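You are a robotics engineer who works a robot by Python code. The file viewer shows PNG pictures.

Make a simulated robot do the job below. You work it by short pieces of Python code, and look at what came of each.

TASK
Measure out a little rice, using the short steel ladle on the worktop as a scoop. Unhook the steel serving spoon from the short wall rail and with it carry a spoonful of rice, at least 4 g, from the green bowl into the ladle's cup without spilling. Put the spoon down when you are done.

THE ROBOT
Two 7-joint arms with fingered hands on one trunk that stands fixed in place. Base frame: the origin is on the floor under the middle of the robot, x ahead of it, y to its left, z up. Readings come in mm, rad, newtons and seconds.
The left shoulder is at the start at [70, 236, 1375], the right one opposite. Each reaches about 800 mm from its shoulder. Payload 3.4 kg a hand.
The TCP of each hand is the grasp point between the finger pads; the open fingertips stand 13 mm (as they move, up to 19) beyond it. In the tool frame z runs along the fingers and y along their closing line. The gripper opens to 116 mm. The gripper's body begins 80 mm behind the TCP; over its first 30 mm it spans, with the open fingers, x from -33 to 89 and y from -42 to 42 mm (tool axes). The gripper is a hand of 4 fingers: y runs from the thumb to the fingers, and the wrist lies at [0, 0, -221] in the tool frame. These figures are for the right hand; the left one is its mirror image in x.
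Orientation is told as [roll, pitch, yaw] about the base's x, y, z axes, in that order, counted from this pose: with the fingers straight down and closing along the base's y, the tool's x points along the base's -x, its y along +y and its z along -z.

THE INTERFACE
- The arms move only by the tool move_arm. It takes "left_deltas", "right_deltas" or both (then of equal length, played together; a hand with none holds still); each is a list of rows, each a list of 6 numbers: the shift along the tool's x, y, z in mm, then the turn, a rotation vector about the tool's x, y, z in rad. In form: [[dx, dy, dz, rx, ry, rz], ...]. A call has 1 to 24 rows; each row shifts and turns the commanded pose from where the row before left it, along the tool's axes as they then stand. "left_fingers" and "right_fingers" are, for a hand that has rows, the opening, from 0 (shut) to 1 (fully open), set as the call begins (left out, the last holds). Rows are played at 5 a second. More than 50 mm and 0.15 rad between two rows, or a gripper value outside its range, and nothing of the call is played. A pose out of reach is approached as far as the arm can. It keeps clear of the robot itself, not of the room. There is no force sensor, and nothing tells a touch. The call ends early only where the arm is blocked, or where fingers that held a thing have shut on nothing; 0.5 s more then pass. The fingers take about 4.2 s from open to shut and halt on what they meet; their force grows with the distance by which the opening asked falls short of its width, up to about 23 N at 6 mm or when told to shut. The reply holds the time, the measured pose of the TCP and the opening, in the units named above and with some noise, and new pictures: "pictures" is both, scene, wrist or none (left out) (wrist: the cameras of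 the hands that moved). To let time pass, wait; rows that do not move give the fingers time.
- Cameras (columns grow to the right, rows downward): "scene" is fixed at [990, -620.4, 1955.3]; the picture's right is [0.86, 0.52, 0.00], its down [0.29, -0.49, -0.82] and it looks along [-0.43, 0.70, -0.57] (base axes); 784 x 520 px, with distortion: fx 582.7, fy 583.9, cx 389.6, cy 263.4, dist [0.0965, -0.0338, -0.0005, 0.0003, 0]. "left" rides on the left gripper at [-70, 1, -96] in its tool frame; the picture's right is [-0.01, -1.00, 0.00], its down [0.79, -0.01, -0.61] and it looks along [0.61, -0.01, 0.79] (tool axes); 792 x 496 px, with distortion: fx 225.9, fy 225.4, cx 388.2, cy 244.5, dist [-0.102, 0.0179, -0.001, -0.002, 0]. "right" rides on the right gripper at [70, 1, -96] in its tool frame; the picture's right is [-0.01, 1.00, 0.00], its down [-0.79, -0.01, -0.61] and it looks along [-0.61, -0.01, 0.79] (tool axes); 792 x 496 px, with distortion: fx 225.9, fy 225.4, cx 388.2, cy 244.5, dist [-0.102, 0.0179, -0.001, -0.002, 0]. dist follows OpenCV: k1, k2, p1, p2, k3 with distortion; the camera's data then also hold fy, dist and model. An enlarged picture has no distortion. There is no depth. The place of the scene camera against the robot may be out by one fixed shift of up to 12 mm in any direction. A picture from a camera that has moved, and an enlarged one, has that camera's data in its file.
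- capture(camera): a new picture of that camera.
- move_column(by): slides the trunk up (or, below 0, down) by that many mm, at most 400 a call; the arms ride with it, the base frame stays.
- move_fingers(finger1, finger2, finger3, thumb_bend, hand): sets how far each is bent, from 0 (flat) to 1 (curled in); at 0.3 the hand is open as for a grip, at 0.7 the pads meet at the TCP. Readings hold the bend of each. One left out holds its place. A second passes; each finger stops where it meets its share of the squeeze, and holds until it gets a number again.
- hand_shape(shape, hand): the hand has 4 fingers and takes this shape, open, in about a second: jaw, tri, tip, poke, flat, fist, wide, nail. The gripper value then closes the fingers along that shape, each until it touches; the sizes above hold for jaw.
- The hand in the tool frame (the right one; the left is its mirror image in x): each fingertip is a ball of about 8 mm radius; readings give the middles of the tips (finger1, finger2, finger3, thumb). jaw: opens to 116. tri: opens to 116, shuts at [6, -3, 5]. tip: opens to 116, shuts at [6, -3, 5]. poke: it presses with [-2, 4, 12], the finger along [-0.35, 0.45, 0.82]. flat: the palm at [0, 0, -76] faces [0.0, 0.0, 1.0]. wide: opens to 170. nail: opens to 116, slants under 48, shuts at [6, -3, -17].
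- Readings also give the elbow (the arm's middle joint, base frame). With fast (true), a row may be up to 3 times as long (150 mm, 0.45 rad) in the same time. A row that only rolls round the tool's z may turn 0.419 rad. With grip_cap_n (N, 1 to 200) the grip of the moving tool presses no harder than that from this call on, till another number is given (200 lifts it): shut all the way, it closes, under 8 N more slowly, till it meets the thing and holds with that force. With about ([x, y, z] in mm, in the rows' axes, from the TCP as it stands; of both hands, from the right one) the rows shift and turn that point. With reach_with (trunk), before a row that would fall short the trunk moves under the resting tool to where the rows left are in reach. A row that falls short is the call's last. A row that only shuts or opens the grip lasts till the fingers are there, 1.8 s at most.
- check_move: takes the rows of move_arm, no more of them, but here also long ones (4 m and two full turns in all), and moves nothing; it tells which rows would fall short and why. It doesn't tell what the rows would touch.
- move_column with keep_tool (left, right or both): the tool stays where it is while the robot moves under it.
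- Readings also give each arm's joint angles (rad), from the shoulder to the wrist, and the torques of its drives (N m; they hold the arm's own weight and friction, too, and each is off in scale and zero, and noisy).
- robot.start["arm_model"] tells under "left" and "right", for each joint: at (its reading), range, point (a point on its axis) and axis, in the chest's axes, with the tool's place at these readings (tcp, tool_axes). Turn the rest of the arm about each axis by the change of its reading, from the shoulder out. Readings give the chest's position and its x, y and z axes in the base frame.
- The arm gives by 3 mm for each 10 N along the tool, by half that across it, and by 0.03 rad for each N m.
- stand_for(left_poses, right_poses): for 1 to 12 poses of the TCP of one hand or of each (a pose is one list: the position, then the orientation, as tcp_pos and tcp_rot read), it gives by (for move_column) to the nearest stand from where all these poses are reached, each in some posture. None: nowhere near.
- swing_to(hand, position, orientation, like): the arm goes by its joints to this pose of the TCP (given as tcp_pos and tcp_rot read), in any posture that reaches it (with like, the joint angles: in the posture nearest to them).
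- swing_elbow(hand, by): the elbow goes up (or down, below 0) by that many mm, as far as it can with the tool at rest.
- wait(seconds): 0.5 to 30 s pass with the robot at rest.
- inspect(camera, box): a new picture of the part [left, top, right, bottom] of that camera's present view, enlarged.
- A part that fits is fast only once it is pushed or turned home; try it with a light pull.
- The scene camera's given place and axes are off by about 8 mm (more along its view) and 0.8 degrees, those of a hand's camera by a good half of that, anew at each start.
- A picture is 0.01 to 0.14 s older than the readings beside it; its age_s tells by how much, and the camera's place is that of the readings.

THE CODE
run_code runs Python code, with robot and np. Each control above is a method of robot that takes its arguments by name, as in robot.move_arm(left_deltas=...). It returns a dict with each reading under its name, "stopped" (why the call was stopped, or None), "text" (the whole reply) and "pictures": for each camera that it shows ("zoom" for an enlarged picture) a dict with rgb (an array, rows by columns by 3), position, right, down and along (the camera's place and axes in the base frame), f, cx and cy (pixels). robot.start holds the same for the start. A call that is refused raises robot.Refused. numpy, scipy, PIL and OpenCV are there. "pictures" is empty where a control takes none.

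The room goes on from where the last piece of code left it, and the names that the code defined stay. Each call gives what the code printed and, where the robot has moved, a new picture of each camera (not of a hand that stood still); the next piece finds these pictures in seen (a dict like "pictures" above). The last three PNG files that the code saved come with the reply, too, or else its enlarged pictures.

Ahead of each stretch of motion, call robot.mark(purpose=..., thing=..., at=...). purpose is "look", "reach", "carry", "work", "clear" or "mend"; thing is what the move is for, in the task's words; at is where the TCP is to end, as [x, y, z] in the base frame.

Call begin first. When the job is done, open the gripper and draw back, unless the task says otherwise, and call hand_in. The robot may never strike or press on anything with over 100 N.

Request:
begin()

```text
The code runs in /workdir/runs/start0.
time: 0.0
left_tcp_pos: [76.4, 497.7, 1438.4]
left_tcp_rot: [0.002, 0.003, 0.001]
left_finger_gap: 115.9
left_shape: jaw
left_bend: [0.3, 0.3, 0.3, 0.3]
left_fingertips: [[-18.7, 65.9, 4.7], [18.4, 65.5, 4.8], [18.2, -65.7, 4.9], [-18.3, -65.6, 5.2]]
left_joint angles: [2.077, 0.265, 0.712, 1.892, 0.819, 1.983, 2.169]
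left_joint torques: [4.53, -3.21, -4.19, -2.77, 0.01, 0.02, -0.02]
left_elbow: [284.7, 325.7, 1518.9]
right_tcp_pos: [345.8, 48.2, 1535.6]
right_tcp_rot: [0.002, 0.0, -0.002]
right_finger_gap: 115.7
right_shape: jaw
right_bend: [0.3, 0.3, 0.3, 0.3]
right_fingertips: [[19.1, 66.2, 4.8], [-19.1, 65.8, 4.8], [-17.9, -66.1, 5.3], [19.0, -66.2, 4.6]]
right_joint angles: [2.618, -0.089, -1.756, 0.871, 2.585, -2.009, -0.469]
right_joint torques: [7.48, 5.28, 2.1, -4.17, 0.03, 0.0, -0.03]
right_elbow: [210.1, -182.8, 1610.7]
trunk travel left (down, up): [-882.0, 58.0]
chest position: [3.8, 1.6, 1376.4]
chest axes: [[1.0, 0.0002, -0.0018], [-0.0002, 1.0, -0.0015], [0.0018, 0.0015, 1.0]]
at 0 s; pictures: scene, right, left
```

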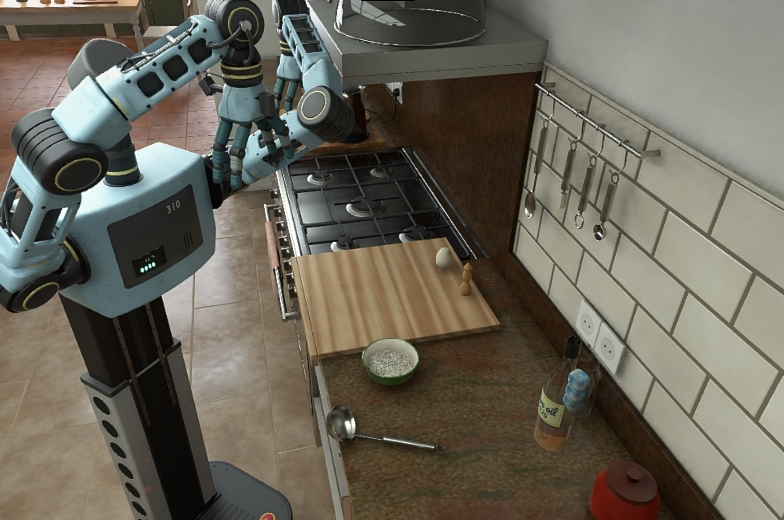

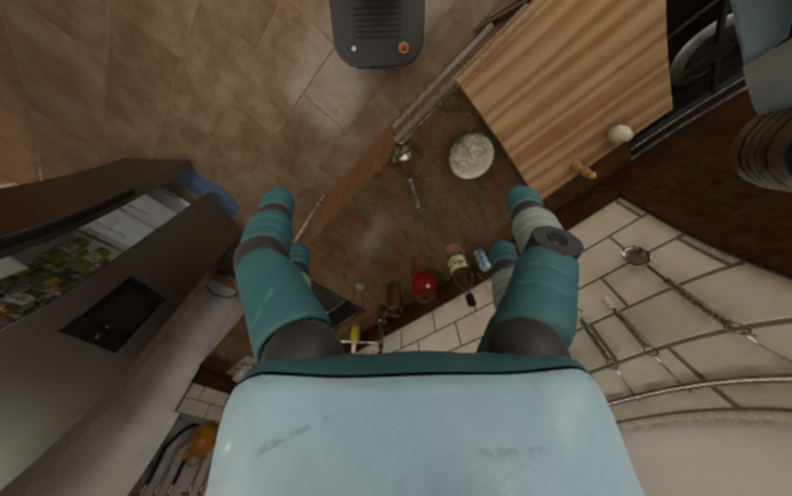

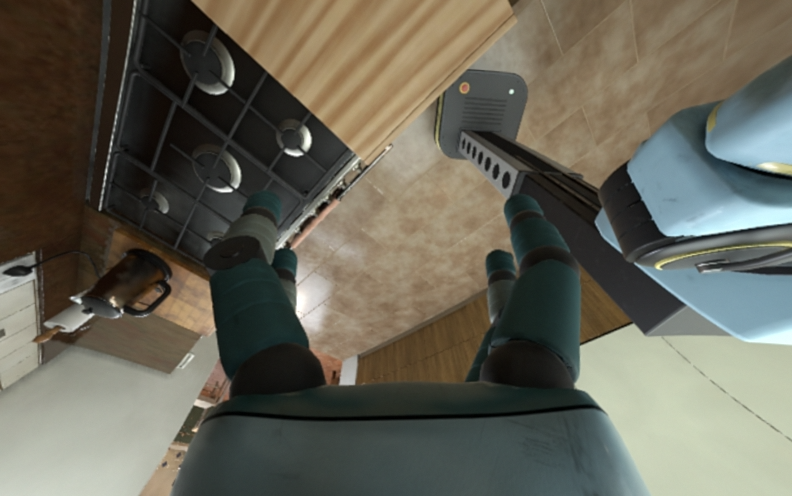

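```python
import json
print(robot.start.keys())
print(robot.start["arm_model"])
for k,v in robot.start['pictures'].items():
    print(k,{a:b for a,b in v.items() if a!='rgb'})
from PIL import Image
def save(p,name):
    Image.fromarray(p['rgb']).save(name)
z1=robot.inspect(camera='scene',box=[505,70,675,250])['pictures']['zoom']
z2=robot.inspect(camera='scene',box=[310,325,460,465])['pictures']['zoom']
z3=robot.inspect(camera='right',box=[560,220,792,420])['pictures']['zoom']
print({a:b for a,b in z1.items() if a!='rgb'}, z1['rgb'].shape)
```

```text
dict_keys(['stopped', 'text', 'time', 'left_tcp_pos', 'left_tcp_rot', 'left_finger_gap', 'left_shape', 'left_bend', 'left_fingertips', 'left_joint angles', 'left_joint torques', 'left_elbow', 'right_tcp_pos', 'right_tcp_rot', 'right_finger_gap', 'right_shape', 'right_bend', 'right_fingertips', 'right_joint angles', 'right_joint torques', 'right_elbow', 'trunk travel left (down, up)', 'chest position', 'chest axes', 'pictures', 'arm_model'])
{'left': {'at': [2.07764, 0.26546, 0.71192, 1.89176, 0.81908, 1.98217, 2.16875], 'range': [[-1.15192, 2.96706], [-0.40143, 2.56563], [-2.56563, 2.56563], [0.03491, 2.51327], [-2.86234, 2.86234], [-2.00713, 2.00713], [-3.00197, 3.00197]], 'point': [[67.6, 167.1, 0.5], [67.6, 234.0, 0.6], [136.7, 255.5, 39.2], [283.2, 323.6, 145.8], [227.9, 386.4, 202.7], [71.5, 492.7, 285.5], [71.6, 492.9, 230.5]], 'axis': [[0.0, -1.0, -0.0015], [-0.487, -0.0013, 0.8734], [-0.8428, -0.2617, -0.4703], [-0.1446, -0.7316, 0.6662], [0.7578, -0.5149, -0.4009], [-0.5636, -0.826, -0.0045], [-0.0016, -0.0043, 1.0]], 'slides': [False, False, False, False, False, False, False], 'tcp': [71.8, 493.6, 64.1], 'tool_axes': [[-1.0, 0.0008, -0.0016], [0.0007, 1.0, 0.0043], [0.0016, 0.0043, -1.0]]}, 'right': {'at': [2.61747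, -0.08901, -1.7558, 0.87162, 2.58448, -2.00852, -0.46914], 'range': [[-1.15192, 2.96706], [-0.40143, 2.56563], [-2.56563, 2.56563], [0.03491, 2.51327], [-2.86234, 2.86234], [-2.00713, 2.00713], [-3.00197, 3.00197]], 'point': [[67.6, -171.3, 0.0], [67.6, -238.2, -0.2], [108.3, -231.0, 70.7], [206.8, -186.2, 231.2], [255.2, -124.1, 294.9], [339.5, 42.3, 383.3], [339.7, 42.5, 328.3]], 'axis': [[0.0, -1.0, -0.0015], [0.8667, 0.0008, -0.4989], [0.4969, 0.0875, 0.8634], [-0.86, 0.1825, 0.4765], [0.4085, 0.8058, 0.4287], [0.8916, -0.4528, 0.0015], [0.0038, 0.0041, -1.0]], 'slides': [False, False, False, False, False, False, False], 'tcp': [340.4, 43.2, 161.9], 'tool_axes': [[-1.0, 0.0007, -0.0038], [0.0007, 1.0, 0.0041], [0.0038, 0.0041, -1.0]]}}
scene {'position': array([ 990. , -620.4, 1955.3]), 'right': array([0.8552, 0.5182, 0.    ]), 'down': array([ 0.2944, -0.4859, -0.823 ]), 'along': array([-0.4265,  0.7038, -0.5681]), 'f': 582.7, 'cx': 389.6, 'cy': 263.4, 'fy': 583.9, 'dist': array([ 0.0965, -0.0338, -0.0005,  0.0003,  0.    ]), 'model': 'radial', 'age_s': 0.114}
right {'position': array([ 276.1,   48.1, 1631.2]), 'right': array([0.0093, 1.    , 0.0024]), 'down': array([ 0.7951, -0.0088,  0.6064]), 'along': array([ 0.6064, -0.0037, -0.7952]), 'f': 225.9, 'cx': 388.2, 'cy': 244.5, 'fy': 225.4, 'dist': array([-0.102 ,  0.0179, -0.001 , -0.002 ,  0.    ]), 'model': 'radial', 'age_s': 0.043}
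left {'position': array([ 146.4,  499.2, 1532.9]), 'right': array([ 0.009 , -1.    , -0.0014]), 'down': array([-0.7936, -0.008 ,  0.6084]), 'along': array([-0.6084, -0.0044, -0.7936]), 'f': 225.9, 'cx': 388.2, 'cy': 244.5, 'fy': 225.4, 'dist': array([-0.102 ,  0.0179, -0.001 , -0.002 ,  0.    ]), 'model': 'radial', 'age_s': 0.028}
{'position': array([ 990. , -620.4, 1955.3]), 'right': array([0.8552, 0.5182, 0.    ]), 'down': array([ 0.2944, -0.4859, -0.823 ]), 'along': array([-0.4265,  0.7038, -0.5681]), 'f': 1710.5, 'cx': -185.4, 'cy': 558.7, 'age_s': 0.114} (521, 784, 3)
at 0 s; pictures: 002_zoom.png, 003_zoom.png, 004_zoom.png
```

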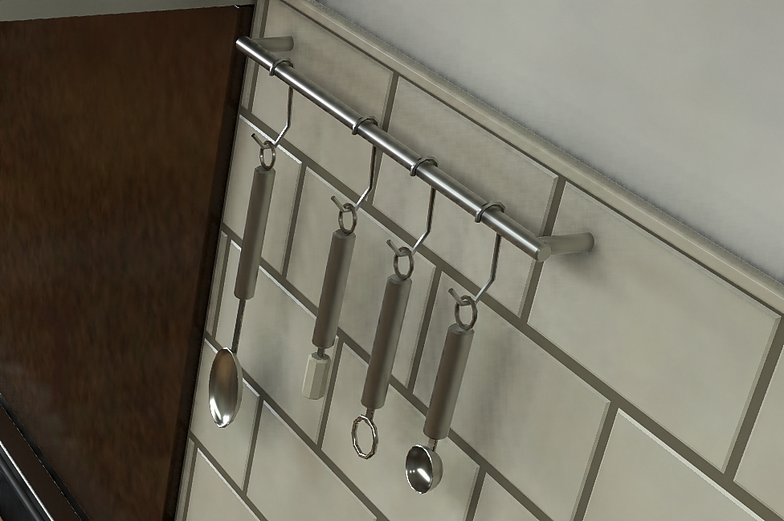

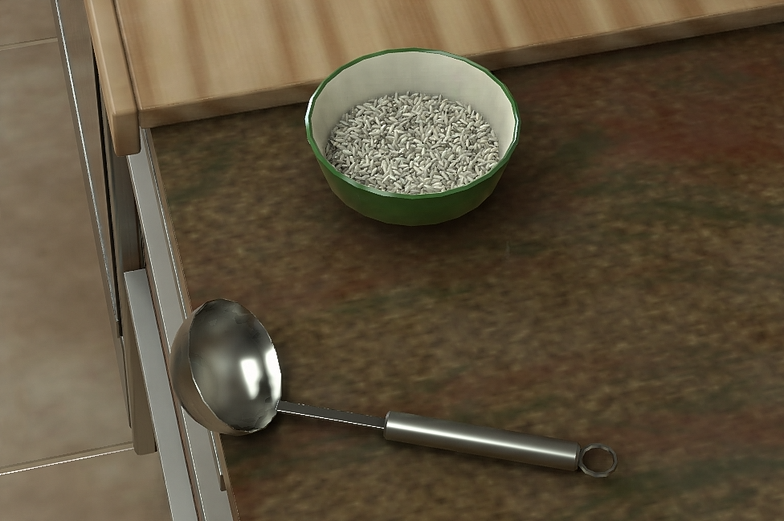

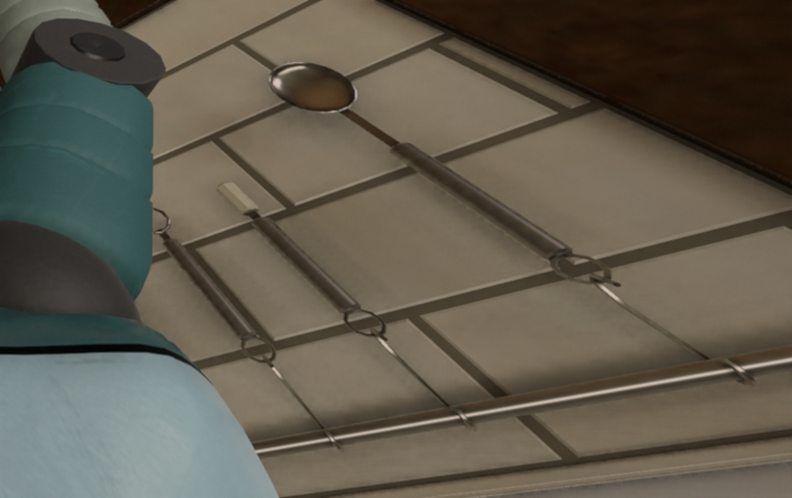

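```python
import cv2
from scipy.spatial.transform import Rotation as Rot
def ray(p,u,v):
    f=p['f']; fy=p.get('fy',f)
    if p.get('dist') is not None:
        K=np.array([[f,0,p['cx']],[0,fy,p['cy']],[0,0,1.]])
        xy=cv2.undistortPointsIter(np.array([[[u,v]]],float),K,np.array(p['dist'],float),None,None,(3,100,1e-9))[0,0]
    else: xy=np.array([(u-p['cx'])/f,(v-p['cy'])/fy])
    d=xy[0]*np.array(p['right'])+xy[1]*np.array(p['down'])+np.array(p['along'])
    return np.array(p['position'],float),d/np.linalg.norm(d)
def proj(p,X):
    X=np.atleast_2d(np.array(X,float))-np.array(p['position'])
    c=np.stack([X@np.array(p['right']),X@np.array(p['down']),X@np.array(p['along'])],1)
    f=p['f']; fy=p.get('fy',f)
    K=np.array([[f,0,p['cx']],[0,fy,p['cy']],[0,0,1.]])
    d=np.array(p['dist'],float) if p.get('dist') is not None else np.zeros(5)
    return cv2.projectPoints(c,np.zeros(3),np.zeros(3),K,d)[0][:,0]
def tri(*obs):
    A=np.zeros((3,3));b=np.zeros(3);rs=[ray(*o) for o in obs]
    for o,d in rs:
        M=np.eye(3)-np.outer(d,d);A+=M;b+=M@o
    X=np.linalg.solve(A,b)
    return X.round(1),[round(float(np.linalg.norm(np.cross(X-o,d))),1) for o,d in rs]
def onz(p,u,v,z):
    o,d=ray(p,u,v);return o+d*(z-o[2])/d[2]
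def insp(cam,box): return robot.inspect(camera=cam,box=box)['pictures']['zoom']
S0=robot.start['pictures']['scene'];R0=robot.start['pictures']['right'];L0=robot.start['pictures']['left']
z4=insp('right',[375,120,507,220])
z5=insp('scene',[320,390,450,476])
z6=insp('scene',[480,85,610,171])
```

```text
at 0 s; pictures: 005_zoom.png, 006_zoom.png, 007_zoom.png
```

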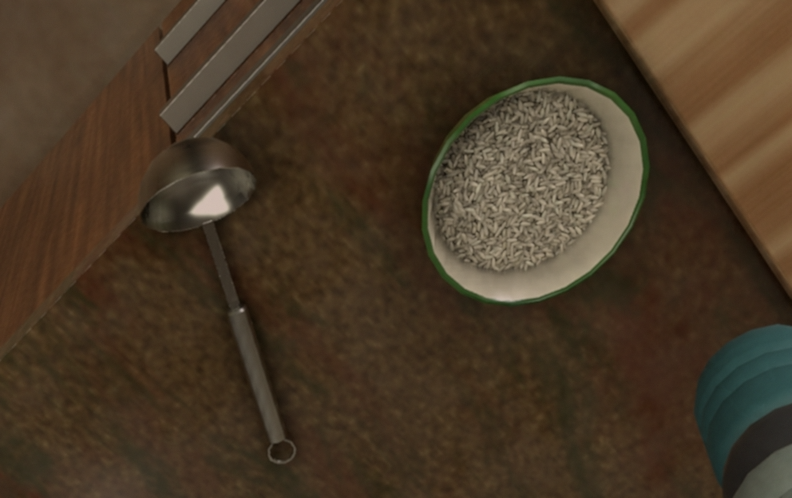

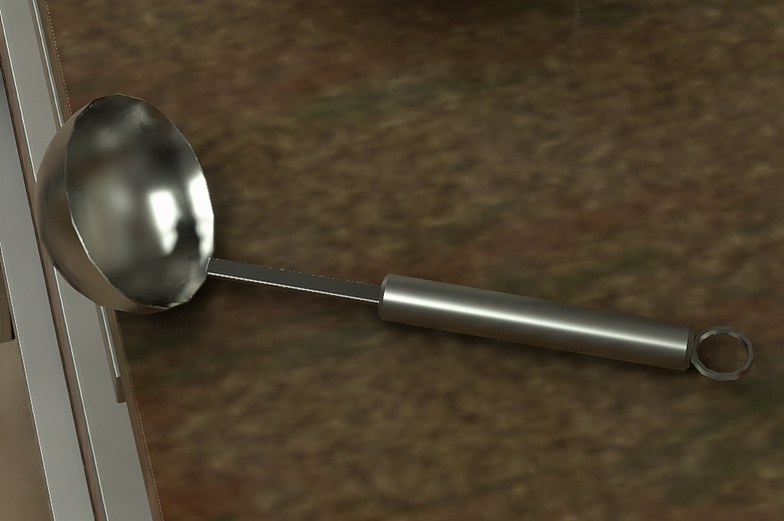

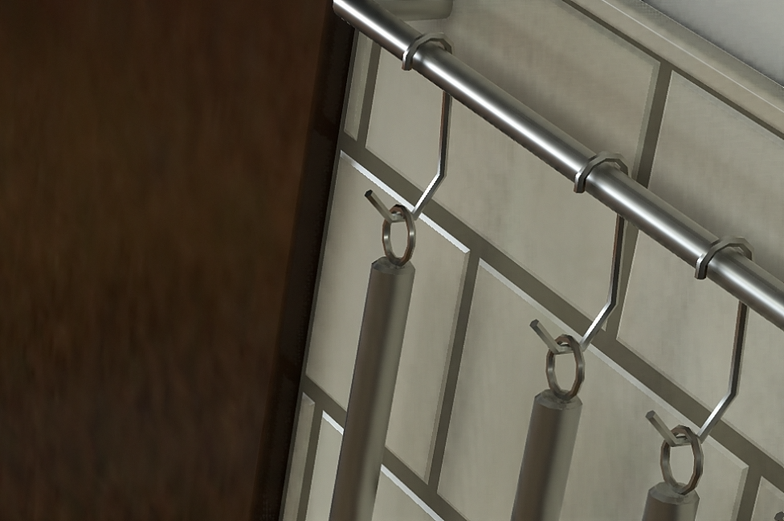

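```python
pts={'lring':((z5,722,353),(z4,282,452)),'lh0':((z5,385,297),(z4,237,311)),'lh1':((z5,690,348),(z4,277,440)),'lstem':((z5,210,266),(z4,208,223)),
'bowl':((z2,413,123),(z4,535,190)),
'sring':((z6,398,236),(z3,581,269)),'sh1':((z6,393,264),(z3,563,254)),'sh0':((z1,243,298),(z3,399,149)),'sbowl':((z1,226,388),(z3,312,87)),
'hooktip':((z6,368,192),(z3,620,285)),'ring2':((z6,565,367),(z3,364,322)),'ring3':((z6,682,459),(z3,258,349)),
'rail1':((z6,427,52),(z3,735,367)),'rail2':((z6,600,175),(z3,460,414)),'rail3':((z6,724,262),(z3,333,436)),
'egg':((S0,443,257),(R0,620,133)),'boardcorner':((S0,316,358),(R0,457,79))}
for k,v in pts.items(): print(k,*tri(*v))
z7=insp('scene',[490,150,600,225])
z8=insp('right',[600,230,732,312])
z9=insp('right',[680,290,792,400])
```

```text
lring [663.7 150.5 905.1] [13.6, 13.6]
lh0 [548.7 108.6 905.8] [15.0, 15.0]
lh1 [653.1 145.9 905.6] [13.5, 13.5]
lstem [486.9  86.1 906.1] [14.8, 14.8]
bowl [455.4 285.9 957.1] [12.3, 12.3]
sring [ 620.8  688.  1444.5] [1.3, 1.3]
sh1 [ 620.1  689.9 1432.7] [1.7, 1.7]
sh0 [ 620.5  685.4 1323.8] [4.8, 4.8]
sbowl [ 617.9  687.7 1236.7] [5.6, 5.6]
hooktip [ 609.7  677.7 1462.7] [0.9, 0.9]
ring2 [ 711.7  604.5 1441.7] [1.2, 1.2]
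ring3 [ 768.1  552.3 1440.5] [1.5, 1.5]
rail1 [ 620.   691.6 1512.3] [1.4, 1.4]
rail2 [ 711.1  605.2 1510.2] [0.9, 0.9]
rail3 [ 767.7  554.8 1508.2] [0.2, 0.2]
egg [371.4 720.8 973.4] [7.7, 7.7]
boardcorner [262.7 230.3 901.3] [9.2, 9.2]
at 0 s; pictures: 008_zoom.png, 009_zoom.png, 010_zoom.png
```

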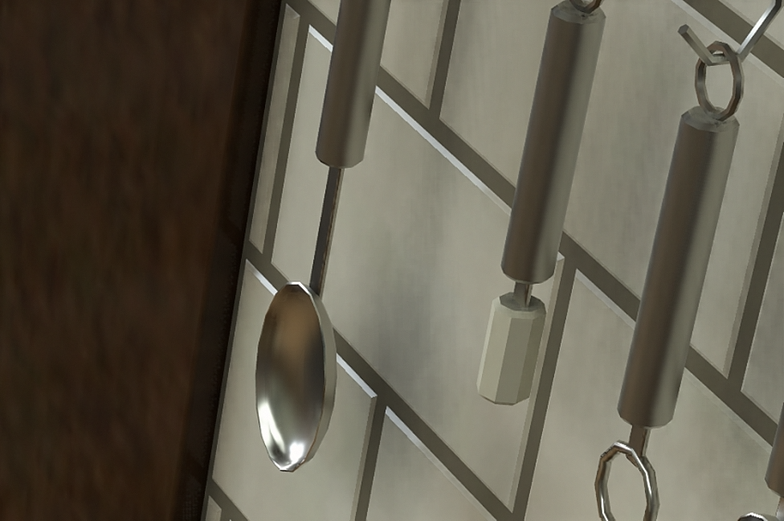

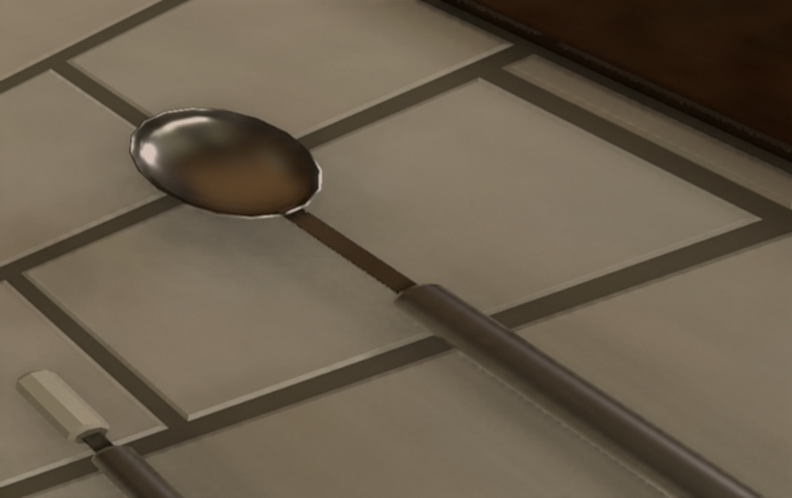

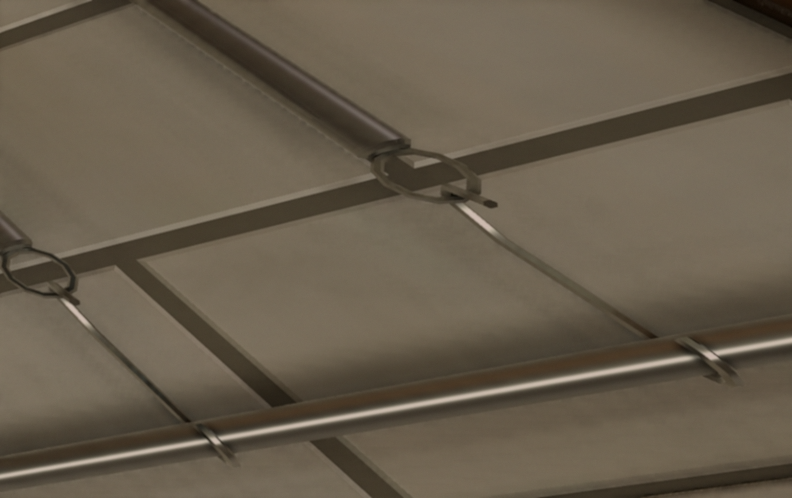

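```python
def Rm(rpy): return Rot.from_euler('xyz',rpy).as_matrix()@np.diag([-1.,1,-1])
def rpy(R): return Rot.from_matrix(R@np.diag([-1.,1,-1])).as_euler('xyz')
st=robot.start
def tips(st,h):
    return np.array(st[h+'_tcp_pos'])+np.array(st[h+'_fingertips'])@Rm(st[h+'_tcp_rot']).T
def draw(p,X,name,r=3,col=(255,0,0),img=None):
    im=np.ascontiguousarray(p['rgb'].copy() if img is None else img)
    for u,v in proj(p,X):
        if abs(u)<5000 and abs(v)<5000: cv2.circle(im,(int(round(u)),int(round(v))),r,col,1)
    if name: Image.fromarray(im).save(name)
    return im
za=insp('scene',[180,80,350,200])
print(proj(za,tips(st,'right')),proj(za,tips(st,'left')))
draw(za,np.vstack([tips(st,'right'),tips(st,'left')]),'a.png')
zb=insp('left',[200,150,590,330]); draw(zb,tips(st,'left'),'b.png'); print(proj(zb,tips(st,'left')))
zc=insp('right',[200,150,590,330]); draw(zc,tips(st,'right'),'c.png'); print(proj(zc,tips(st,'right')))
```

```text
[[474.52640271 296.0598485 ]
 [547.9233247  316.58773962]
 [319.61234407 445.61529322]
 [244.45954694 420.46928301]] [[675.05933174 102.00861906]
 [624.21997999  91.11154756]
 [483.92340802 160.08278796]
 [535.40671123 173.09568355]]
[[130.78791462 181.47042239]
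 [173.13640599 287.35634292]
 [585.82310904 288.98634595]
 [627.71404426 185.41400219]]
[[628.75776366 178.10719494]
 [584.66459106 286.84498711]
 [172.78938286 285.3447194 ]
 [129.09230611 182.17129715]]
at 0 s; pictures: a.png, b.png, c.png
```

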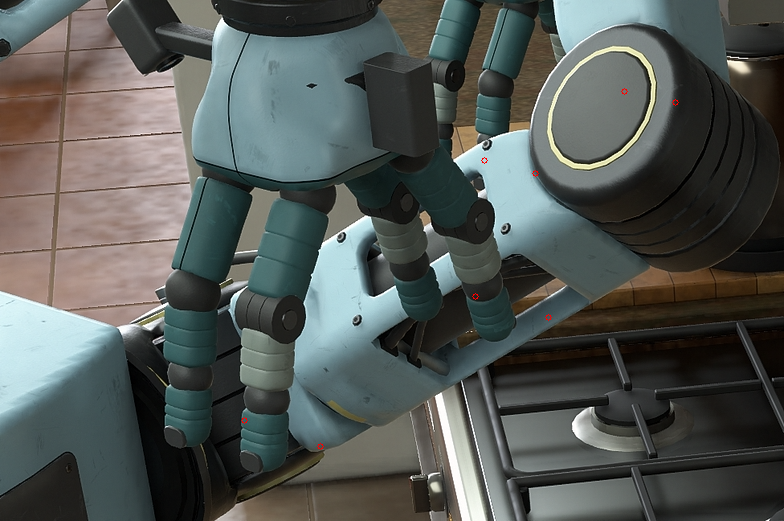

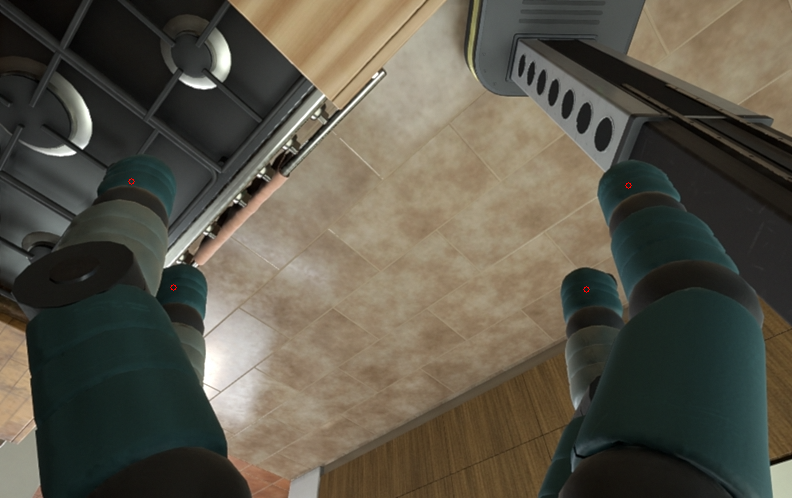

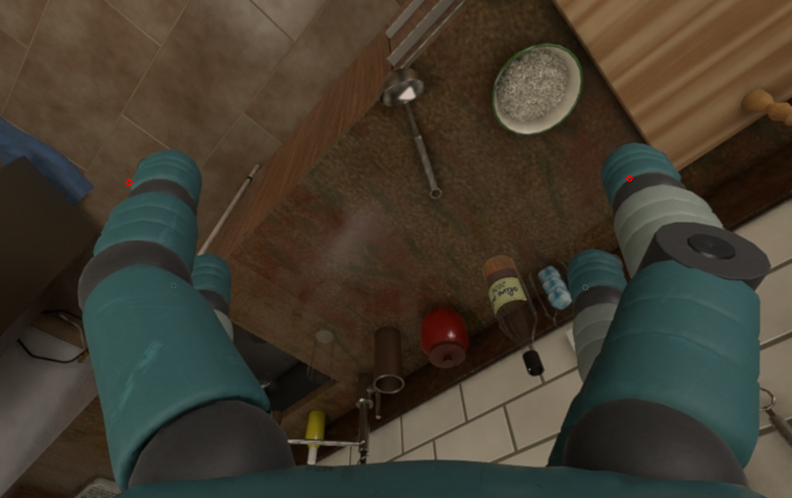

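```python
zd=insp('scene',[280,0,580,200])
ze=insp('scene',[250,130,520,380])
zf=insp('left',[100,0,560,290])
```

```text
at 0 s; pictures: 014_zoom.png, 015_zoom.png, 016_zoom.png
```

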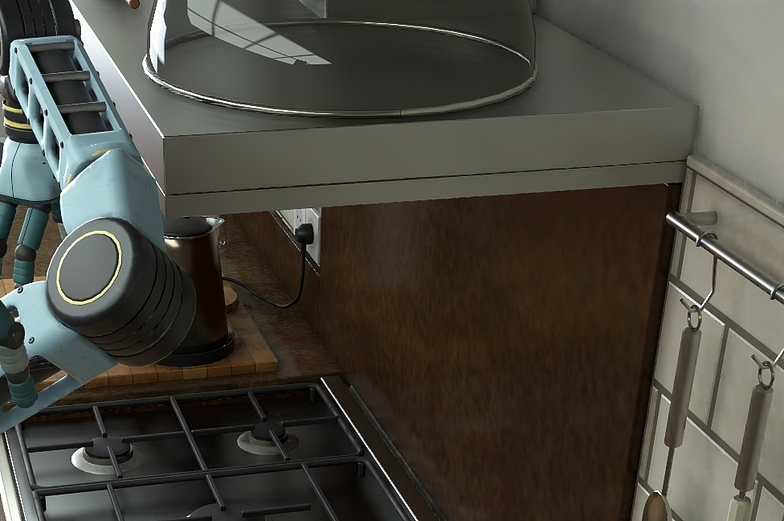

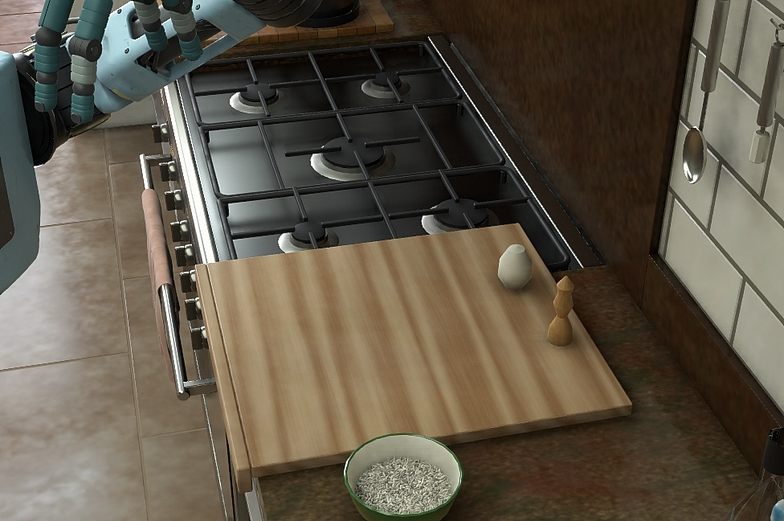

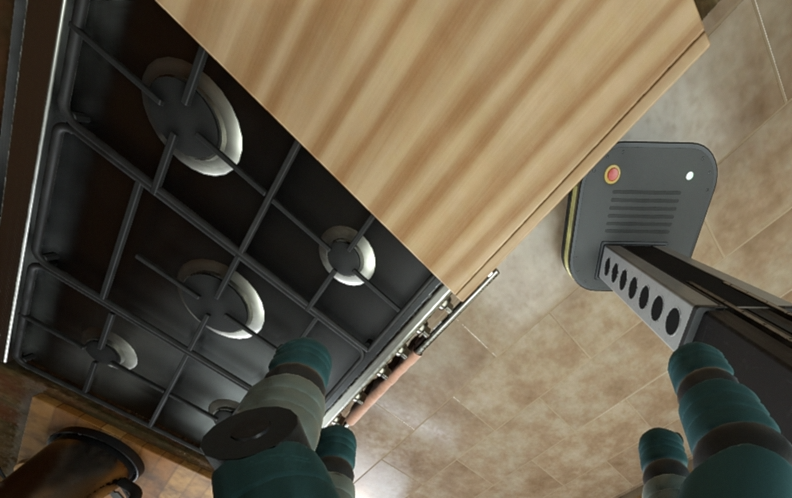

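```python
zg=insp('right',[320,0,560,150])
zh=insp('right',[500,0,792,220])
zi=insp('scene',[190,400,370,520])
```

```text
at 0 s; pictures: 017_zoom.png, 018_zoom.png, 019_zoom.png
```

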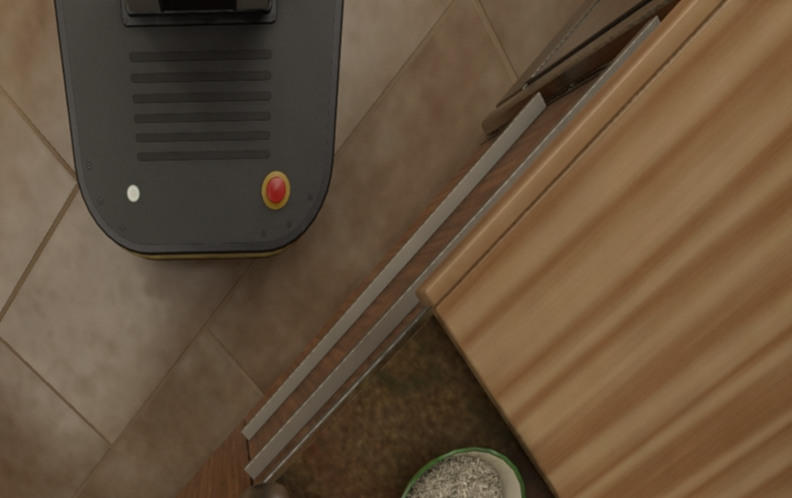

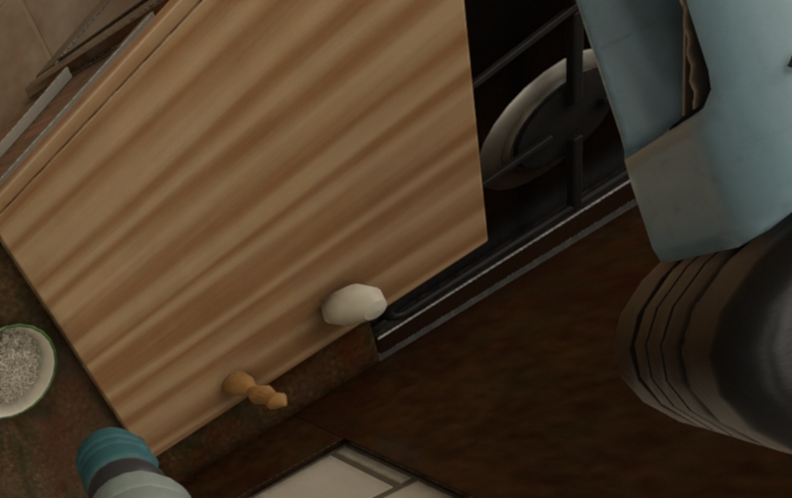

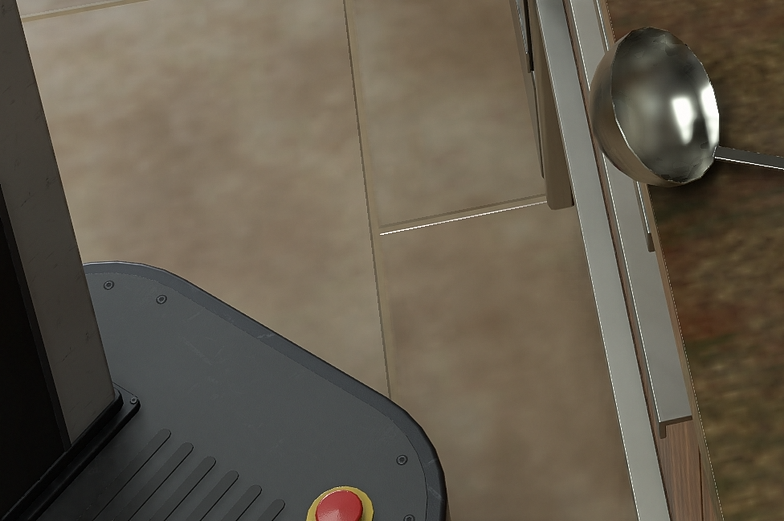

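```python
from scipy.optimize import least_squares
for p in (S0,z1,z2,z5,z6,z7,za,zd,ze,zi): p['cam']='scene'
for p in (R0,z3,z4,z8,z9,zc,zg,zh): p['cam']='right'
for p in (L0,zb,zf): p['cam']='left'
def insp(cam,box):
    p=robot.inspect(camera=cam,box=box)['pictures']['zoom'];p['cam']=cam;return p
CAL={c:np.zeros(6) for c in('scene','left','right')}
def cor(p,cal=None):
    c=(cal or CAL)[p['cam']]
    A=np.stack([p['right'],p['down'],p['along']],1)
    U,_,Vt=np.linalg.svd(A);A=U@Vt
    q=dict(p);q['position']=np.array(p['position'])+A@c[:3]
    B=A@Rot.from_rotvec(c[3:]).as_matrix()
    q['right'],q['down'],q['along']=B.T
    return q
OBS={'lring':[(z5,722,353),(z4,282,452)],'lh0':[(z5,385,297),(z4,237,311)],'lh1':[(z5,690,348),(z4,277,440)],'lstem':[(z5,210,266),(z4,208,223)],
'sring':[(z6,398,236),(z9,426,176)],'stip':[(z7,286,471),(z8,134,136)],'sh0':[(z7,340,158),(z8,415,296)],
'hooktip':[(z6,369,193),(z9,492,204)],'ring2':[(z6,565,367),(z3,364,322)],'ring3':[(z6,682,459),(z3,258,349)],
'button':[(zi,339,506),(zg,276,190),(zf,613,174)],
'bc1':[(ze,251,471),(zg,437,305),(zf,703,32)],'bc2':[(ze,207,264),(zf,456,294)],'bc3':[(ze,517,224),(zh,487,240)],
'mill':[(ze,566,277),(zh,287,403)],'hend':[(ze,181,397),(zf,497,272)],
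'grate':[(ze,368,181),(zf,240,257)],'grate2':[(ze,421,139),(zf,137,257)],'tilec':[(ze,657,253),(zh,345,446)]}
KNOWN=[]
tr=tips(st,'right');tl=tips(st,'left')
for X,uv in zip(tr,[(420,303),(493,322),(263,452),(187,427)]): KNOWN.append((X,za,*uv,1.5))
for X,uv in zip(tr,[(641,170),(597,275),(208,278),(168,178)]): KNOWN.append((X,zc,*uv,1.5))
for X,uv in zip(tl,[(137,183),(181,286),(589,288),(638,186)]): KNOWN.append((X,zb,*uv,1.5))
def cons(P):
    return [(P['sring'][2]-P['ring3'][2])/1,(P['ring2'][2]-P['ring3'][2])/1,(P['bc1'][2]-P['bc2'][2])/2,(P['bc1'][2]-P['bc3'][2])/2,
     ((P['sring']-P['stip'])@np.array([.73,-.68,0]))/1.5]
def BA(verbose=True):
    names=list(OBS)
    X0=np.array([tri(*[(cor(p),u,v) for p,u,v in OBS[n]])[0] for n in names])
    def unpack(x):
        return {c:x[6*i:6*i+6]*np.array([1,1,1,1e-3,1e-3,1e-3]) for i,c in enumerate(('scene','left','right'))},dict(zip(names,x[18:].reshape(-1,3)))
    def res(x,rep=False):
        cal,P=unpack(x);r=[];cache={}
        def cc(p):
            if id(p) not in cache: cache[id(p)]=cor(p,cal)
            return cache[id(p)]
        for n in names:
            for p,u,v in OBS[n]:
                q=cc(p);e=proj(q,P[n])[0]-[u,v]
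                s=np.hypot(1.5,p['f']*(0.0005 if p['cam']=='scene' else 0.002))
                r+=list(e/s)
                if rep and np.abs(e/s).max()>2: print('  big',n,p['cam'],e.round(1))
        for X,p,u,v,smm in KNOWN:
            q=cc(p);e=proj(q,X)[0]-[u,v];d=(X-q['position'])@q['along']
            r+=list(e*d/p['f']/smm)
            if rep and np.abs(e*d/p['f']/smm).max()>1.5: print('  bigK',p['cam'],(e*d/p['f']).round(1))
        r+=cons(P)
        r+=list(x[0:6]/[9,9,12,10,10,10])+list(x[6:12]/[3,3,4,6,6,6])+list(x[12:18]/[3,3,4,6,6,6])
        return np.array(r)
    x0=np.concatenate([CAL[c]*np.array([1,1,1,1e3,1e3,1e3]) for c in('scene','left','right')]+[X0.ravel()])
    s=least_squares(res,x0,loss='soft_l1')
    cal,P=unpack(s.x);res(s.x,True);CAL.update(cal)
    if verbose:
        print(s.cost);print(s.x[:18].reshape(3,6).round(1))
        for n in names: print(n,P[n].round(1))
    return P
P=BA()
```

```text
15.713708031384463
[[ 6.4 -1.7  6.9  1.9 13.   1.5]
 [-2.   0.2 -0.4  1.   0.3 -0.9]
 [-7.1  2.7 -6.7  0.6 -2.3  1.3]]
lring [674.2 153.4 905.8]
lh0 [558.  111.9 907. ]
lh1 [663.5 148.9 906.5]
lstem [496.  90. 908.]
sring [ 637.8  712.1 1442.4]
stip [ 639.8  701.  1196.1]
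sh0 [ 637.5  713.  1317.8]
hooktip [ 626.9  702.1 1460.4]
ring2 [ 729.8  620.  1441.9]
ring3 [ 786.4  563.2 1442. ]
button [128.3 125.2 256.6]
bc1 [281.1 242.2 912.5]
bc2 [-40.4 567.7 913.5]
bc3 [309.8 923.6 912.4]
mill [ 495.6  679.6 1016.8]
hend [-51.4 488.6 706.2]
grate [ 13.1 946.7 891. ]
grate2 [  10.5 1134.6  886.2]
tilec [571.4 831.5 997.3]
at 0 s; pictures: none, as the robot has not moved
```

```python
N=np.array([1,1,0])/2**.5;T=np.array([1,-1,0])/2**.5;Z=np.array([0,0,1.])
def W(X): X=np.array(X);return np.round([X@T,X@N,X@Z],1).T
def B(t,n,z): return t*T+n*N+z*Z
def onp(p,u,v,n,c):
    o,d=ray(cor(p),u,v);return o+d*(c-o@n)/(d@n)
h=onp(zd,684,181,N,998);print('hood wall bottom',W(h))
print('hood front bottom',W(onp(zd,166,218,Z,h[2])),W(onp(zd,166,218,T,h@T)),onp(zd,166,218,T,h@T),'top',W(onp(zd,162,136,T,h@T)))
for k in P: print(k,W(P[k]))
# circles
def fitcircle(obs,c0,r0,n0,fixn=False):
    def res(x):
        n=np.array(n0,float) if fixn else x[4:7]/np.linalg.norm(x[4:7])
        a=np.cross(n,[0.3,1,0.1]);a/=np.linalg.norm(a);b=np.cross(n,a)
        th=np.linspace(0,2*np.pi,1500);C=x[:3]+x[3]*(np.outer(np.cos(th),a)+np.outer(np.sin(th),b));r=[]
        for p,uvs in obs:
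            q=proj(cor(p),C)
            for uv in uvs:
                r.append(cv2.pointPolygonTest(q.astype(np.float32),(float(uv[0]),float(uv[1])),True))
        r.append(np.linalg.norm(x[4:7])-1)
        return np.array(r)
    s=least_squares(res,np.r_[c0,r0,n0],diff_step=None,x_scale=[1,1,1,1,.02,.02,.02],jac=lambda x:np.stack([(res(x+e)-res(x-e))/(2*e.sum()) for e in np.diag([.1,.1,.1,.1,.003,.003,.003])],1))
    return s.x.round(3),np.abs(s.fun).max().round(1)
bowlobs=[(z2,[(413,48),(306,115),(521,120),(412,198),(350,63),(480,65),(340,175),(490,172)]),(z4,[(555,77),(648,165),(515,303),(422,215),(470,110),(615,92),(600,262),(445,280)])]
print(fitcircle(bowlobs,[460,290,955],65,[0,0,1],True))
ladobs=[(z5,[(118,95),(92,103),(67,150),(67,195),(100,272),(135,305),(165,309),(205,275),(214,222),(198,160),(150,103)]),(z4,[(141,215),(160,231),(208,223),(243,203),(255,183),(240,168),(200,171),(160,190)])]
print(fitcircle(ladobs,[470,80,935],40,[.7,.25,.6]))
```

```text
hood wall bottom [-186.4  998.  1522.5]
hood front bottom [-191.3  503.  1522.5] [-186.4  502.1 1524. ] [ 223.24972308  486.81809328 1524.04942653] top [-186.4  501.4 1594.1]
lring [368.3 585.2 905.8]
lh0 [315.5 473.7 907. ]
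lh1 [363.9 574.5 906.5]
lstem [287.1 414.3 908. ]
sring [ -52.5  954.5 1442.4]
stip [ -43.3  948.1 1196.1]
sh0 [ -53.4  954.9 1317.8]
hooktip [ -53.2  939.7 1460.4]
ring2 [  77.7  954.5 1441.9]
ring3 [ 157.8  954.3 1442. ]
button [  2.2 179.3 256.6]
bc1 [ 27.5 370.  912.5]
bc2 [-430.   372.8  913.5]
bc3 [-434.   872.1  912.4]
mill [-130.1  831.  1016.8]
hend [-381.8  309.1  706.2]
grate [-660.2  678.7  891. ]
grate2 [-794.9  809.7  886.2]
tilec [-183.9  992.   997.3]
(array([467.274, 291.25 , 958.552,  69.135,   0.   ,   0.   ,   1.   ]), np.float64(3.8))
(array([4.72449e+02, 8.15190e+01, 9.38164e+02, 3.92230e+01, 7.18000e-01,
       2.46000e-01, 6.16000e-01]), np.float64(2.8))
at 0 s; pictures: none, as the robot has not moved
```

```python
AM=robot.start['arm_model']
def fk(q,h='left',chest=None):
    m=AM[h];R=np.eye(3);p=np.zeros(3);pts=[]
    for i in range(7):
        a=np.array(m['axis'][i]);c=np.array(m['point'][i])
        pts.append(R@c+p)
        Ri=Rot.from_rotvec(a/np.linalg.norm(a)*(q[i]-m['at'][i])).as_matrix()
        p=p+R@(c-Ri@c);R=R@Ri
    ch=np.array(st['chest position'] if chest is None else chest);A=np.array(st['chest axes']).T
    return A@(R@np.array(m['tcp'])+p)+ch,A@R@np.array(m['tool_axes']).T,np.array(pts)@A.T+ch
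q0=np.array(st['left_joint angles']);print(fk(q0)[0],W(fk(q0)[2]))
lo,hi=np.array(AM['left']['range']).T
def ik(X,R,qs,chest=None,w=0.02,h='left'):
    def res(q):
        p,Rr,_=fk(q,h,chest)
        return np.r_[(p-X)/10,Rot.from_matrix(Rr@R.T).as_rotvec()*20,w*(q-qs)]
    s=least_squares(res,np.clip(qs,lo+1e-3,hi-1e-3),bounds=(lo,hi))
    return s.x,np.linalg.norm(s.fun[:6])
def Rsp(yaw,tilt,roll=0):
    # tool x (spoon) points to the robot along -(cos yaw, sin yaw), tilted tip-down by tilt (deg)
    return Rm([0,-np.radians(tilt),np.radians(yaw)])@Rot.from_rotvec([np.radians(roll),0,0]).as_matrix()
print(Rsp(45,90).round(2))
Xg=B(-52.5,956,1355);rng=np.random.default_rng(0)
sols=[]
for i in range(25):
    q,e=ik(Xg,Rsp(45,90),q0 if i==0 else rng.uniform(lo,hi))
    if e<.05: print(i,q.round(2),W(fk(q)[2][3]))
```

```text
[  75.89962197  495.14508491 1439.62476347] [[ -68.8  169.8 1376.5]
 [-116.1  217.1 1376.5]
 [ -82.4  281.2 1414.9]
 [ -26.9  433.2 1521.1]
 [-110.4  438.7 1578. ]
 [-296.1  403.5 1661. ]
 [-296.1  403.6 1606. ]]
[[-0.   -0.71  0.71]
 [-0.    0.71  0.71]
 [-1.    0.   -0.  ]]
4 [ 0.75  0.81  0.02  1.1  -0.24 -0.56  2.33] [-152.2  463.  1259. ]
8 [ 1.68  1.24 -1.8   1.1  -0.04 -0.65 -2.98] [-210.4  475.3 1382.3]
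9 [ 1.63  1.24 -1.73  1.1  -0.05 -0.65 -3.  ] [-210.9  475.2 1378.7]
11 [ 0.8   0.6   0.32  1.1  -0.26 -0.51  1.95] [-105.5  456.5 1241.9]
12 [ 1.1   1.2  -0.95  1.1  -0.12 -0.63  3.  ] [-208.1  473.1 1336.5]
18 [-0.85  2.3   0.03  1.1   0.14 -0.62 -2.23] [-150.3  471.7 1474.4]
19 [ 1.1   1.2  -0.95  1.1  -0.12 -0.63  3.  ] [-208.1  473.1 1336.5]
24 [ 0.92  0.39  0.62  1.1  -0.24 -0.46  1.51] [ -52.3  450.1 1245.4]
at 0 s; pictures: none, as the robot has not moved
```

```python
from scipy.interpolate import PchipInterpolator as Pch
def hooddist(X):
    w=np.stack([X@T,X@N,X@Z],-1);d=np.stack([w[...,0]+186,502-w[...,1],1523-w[...,2]],-1)
    return np.linalg.norm(np.maximum(d,0),axis=-1)
def clear(q):
    p,R,J=fk(q);s=np.linspace(0,1,12)[:,None]
    arm=np.vstack([J[1]+s*(J[3]-J[1]),J[3]+s*(J[5]-J[3])])
    hand=np.array([[x,y,z] for x in(-100,0,45) for y in(-45,45) for z in(-160,-120,-80)]+[[x,y,13] for x in(-33,33) for y in(-74,74)])@R.T+p
    return round(hooddist(arm).min()-60),round(hooddist(hand).min())
def rows(poses,start):
    out=[];p,R=start
    for p2,R2 in poses:
        out.append([float(a) for a in np.r_[R.T@(p2-p),Rot.from_matrix(R.T@R2).as_rotvec()]]);p,R=p2,R2
    return out
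def lim(rw): rw=np.array(rw);return np.linalg.norm(rw[:,:3],axis=1).max().round(1),np.linalg.norm(rw[:,3:],axis=1).max().round(3)
cur=(np.array(st['left_tcp_pos']),Rm(st['left_tcp_rot']))
w0=W(cur[0]-221*cur[1][:,2])
K=np.array([[*w0,0,0],[-240,400,1540,12,12],[-160,450,1425,28,40],[-85,540,1370,40,72],[-52.5,620,1355,45,90]])
sp=Pch(np.linspace(0,1,len(K)),K);poses=[]
for s in np.linspace(0,1,19)[1:]:
    k=sp(s);R=Rsp(k[3],k[4]);poses.append((B(*k[:3])+221*R[:,2],R))
q=q0.copy()
for p,R in poses:
    q,e=ik(p,R,q);print(W(p),q.round(2),round(e,2),W(fk(q)[2][3]),clear(q))
rw=rows(poses,cur);print(lim(rw));print(robot.check_move(left_deltas=rw)['text'])
```

```text
[-282.6  406.9 1411.6] [2.   0.23 0.76 2.01 0.86 1.97 2.2 ] 0.0 [ -12.2  437.4 1504. ] (27, 0)
[-265.1  412.  1385.2] [1.93 0.19 0.81 2.12 0.92 1.96 2.24] 0.0 [   3.8  438.3 1487.2] (28, 0)
[-245.6  420.7 1359.8] [1.86 0.13 0.86 2.22 1.   1.97 2.31] 0.0 [  20.8  436.4 1470. ] (32, 0)
[-225.2  432.1 1335.5] [1.79 0.07 0.92 2.31 1.09 1.98 2.39] 0.0 [  38.6  431.3 1452.5] (35, 12)
[-204.2  447.  1312.3] [ 1.73 -0.01  0.98  2.4   1.22  1.98  2.5 ] 0.0 [  57.5  422.1 1434.9] (38, 31)
[-180.6  473.6 1290.1] [ 1.68 -0.11  1.08  2.46  1.41  1.96  2.67] 0.0 [  79.   406.1 1418.8] (37, 49)
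[-157.1  509.  1271.8] [ 1.65 -0.22  1.19  2.5   1.65  1.9   2.86] 0.0 [  99.4  384.9 1407.6] (37, 64)
[-136.   548.2 1259.9] [ 1.76 -0.35  1.37  2.51  1.82  1.68  3.  ] 0.0 [ 115.6  354.4 1431.3] (43, 75)
[-118.5  585.8 1255.7] [ 2.17 -0.4   1.72  2.49  1.88  1.24  2.97] 0.0 [  96.2  315.3 1520.9] (54, 82)
[-102.9  624.1 1258.7] [ 2.2  -0.4   1.84  2.44  2.09  1.12  2.97] 0.0 [  94.9  313.  1524.4] (67, 87)
[ -88.9  664.6 1267.4] [ 2.16 -0.4   1.92  2.37  2.32  1.04  2.95] 0.0 [  99.5  316.8 1514.9] (84, 91)
[ -77.7  702.9 1280.2] [ 2.1  -0.4   1.95  2.29  2.54  0.97  2.94] 0.0 [ 105.9  322.7 1499.5] (102, 95)
[ -69.5  735.7 1294.7] [ 2.03 -0.4   1.96  2.2   2.73  0.91  2.91] 0.0 [ 110.7  329.5 1483.8] (117, 98)
[ -64.3  761.8 1308.4] [ 1.93 -0.4   1.91  2.12  2.86  0.88  2.94] 0.0 [ 117.4  335.9 1459.7] (128, 101)
[ -60.2  784.6 1321.5] [ 1.88 -0.38  1.85  2.02  2.86  0.82  3.  ] 1.05 [ 117.1  343.  1449.5] (125, 97)
[ -56.8  805.2 1333.7] [ 1.89 -0.34  1.83  1.93  2.86  0.76  3.  ] 2.03 [ 111.5  351.2 1452.5] (122, 94)
[ -54.2  823.8 1344.9] [ 1.89 -0.31  1.82  1.85  2.86  0.7   3.  ] 2.85 [ 105.7  359.7 1454.3] (119, 92)
[ -52.5  841.  1355. ] [ 1.89 -0.27  1.81  1.76  2.86  0.66  3.  ] 3.45 [  99.2  368.8 1455.2] (116, 91)
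(np.float64(46.3), np.float64(0.145))
left hand would fall short: row 9, 10, 11, 12, 13, 14, 15, 16, 17, 18 (row 9: the arm would meet the robot's body; short by 27.0 mm and 0.087 rad; another posture of the arm reaches the last pose; with reach_with the robot looks for a place from which the rows are in reach)
left fingertips at the last pose, as now bent (base frame): [[514.0, 680.0, 1375.0], [514.0, 680.0, 1337.0], [607.0, 587.0, 1337.0], [607.0, 587.0, 1375.0]]
at 0 s; pictures: scene
```

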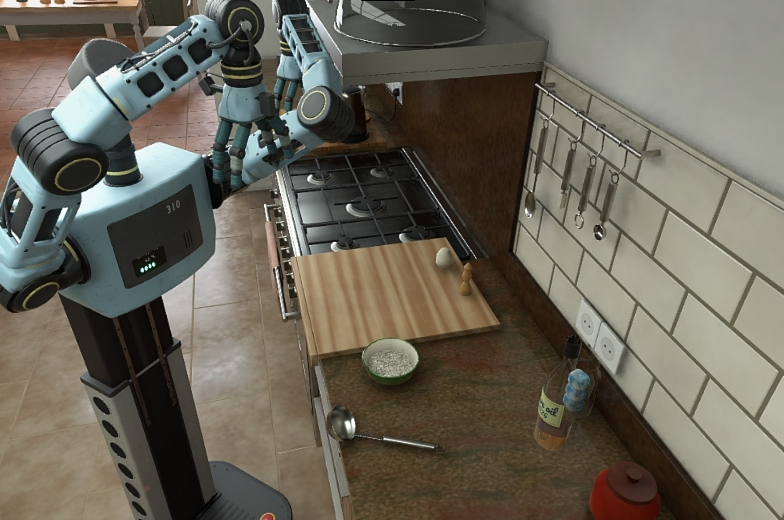

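```python
def chest(dz): return np.array(robot.start['chest position'])+[0,0,dz]
def clear(q,dz):
    p,R,J=fk(q,chest=chest(dz));s=np.linspace(0,1,12)[:,None]
    arm=np.vstack([J[1]+s*(J[3]-J[1]),J[3]+s*(J[5]-J[3])])
    hand=np.array([[x,y,z] for x in(-45,45) for y in(-45,45) for z in(-160,-120,-80)]+[[-95,y,z] for y in(-25,25) for z in(-135,-85)]+[[x,y,13] for x in(-33,33) for y in(-74,74)])@R.T+p
    return round(hooddist(arm).min()-55),round(hooddist(hand).min()),round(hand[:,2].min()),round((hand@N).max())
for dz in (0,-100,-150,-200,-230):
  for seed in ([0.75,0.81,0.02,1.1,-0.24,-0.56,2.33],[1.1,1.2,-0.8,1.1,-0.12,-0.63,2.8]):
    qg,e=ik(Xg,Rsp(45,90),np.array(seed),chest(dz))
    qp,e2=ik(B(-52.5,840,1355),Rsp(45,90),qg,chest(dz))
    c=np.array([clear(q0+(qp-q0)*s,dz) for s in np.linspace(0,1,30)])
    print(dz,qg.round(2),round(e,2),qp.round(2),W(fk(qp,chest=chest(dz))[2][3]),c[:,:3].min(0),c[:,3].max())
```

```text
0 [ 0.75  0.81  0.02  1.1  -0.24 -0.56  2.32] 0.0 [ 0.26  0.73  0.33  1.79 -0.21 -0.89  2.27] [-196.2  404.7 1192.2] [ -55    0 1310] 863
0 [ 1.01  1.17 -0.8   1.1  -0.13 -0.63  2.93] 0.0 [ 0.06  1.19  0.16  1.79 -0.14 -0.96  2.8 ] [-272.7  421.5 1280.2] [ -54    0 1310] 864
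-100 [ 1.03  0.85 -0.08  1.06 -0.07 -0.69  2.09] 0.0 [ 0.56  0.81  0.26  1.75 -0.06 -1.06  2.08] [-175.9  445.9 1136.2] [ -55    0 1310] 856
-100 [ 1.28  1.13 -0.8   1.06  0.11 -0.68  2.54] 0.0 [ 1.15  1.54 -0.9   1.75  0.19 -1.02  2.85] [-283.9  434.8 1280.1] [  20   42 1310] 855
-150 [ 1.22  0.82 -0.11  0.97 -0.04 -0.73  1.96] 0.0 [ 0.76  0.83  0.19  1.69 -0.02 -1.13  1.98] [-158.5  464.5 1114.3] [ -40    0 1273] 855
-150 [ 1.43  1.07 -0.79  0.97  0.19 -0.71  2.35] 0.0 [ 1.28  1.47 -0.87  1.69  0.28 -1.06  2.65] [-269.9  445.  1230.4] [  26   58 1276] 853
-200 [ 1.44  0.76 -0.13  0.83 -0.06 -0.74  1.84] 0.0 [ 0.99  0.8   0.12  1.6  -0.02 -1.19  1.88] [-135.7  479.5 1096.8] [  -8    0 1225] 853
-200 [ 1.6   0.98 -0.79  0.83  0.23 -0.72  2.17] 0.0 [ 1.42  1.37 -0.83  1.6   0.33 -1.11  2.46] [-247.9  458.3 1184.6] [  29   48 1226] 853
-230 [ 1.59  0.71 -0.14  0.7  -0.1  -0.73  1.78] 0.0 [ 1.13  0.77  0.08  1.53 -0.04 -1.21  1.81] [-118.6  485.8 1088.7] [   9    0 1195] 853
-230 [ 1.72  0.9  -0.78  0.7   0.23 -0.72  2.06] 0.0 [ 1.51  1.3  -0.81  1.53  0.34 -1.14  2.35] [-231.2  466.4 1160.5] [  29   42 1196] 853
at 0 s; pictures: none, as the robot has not moved
```

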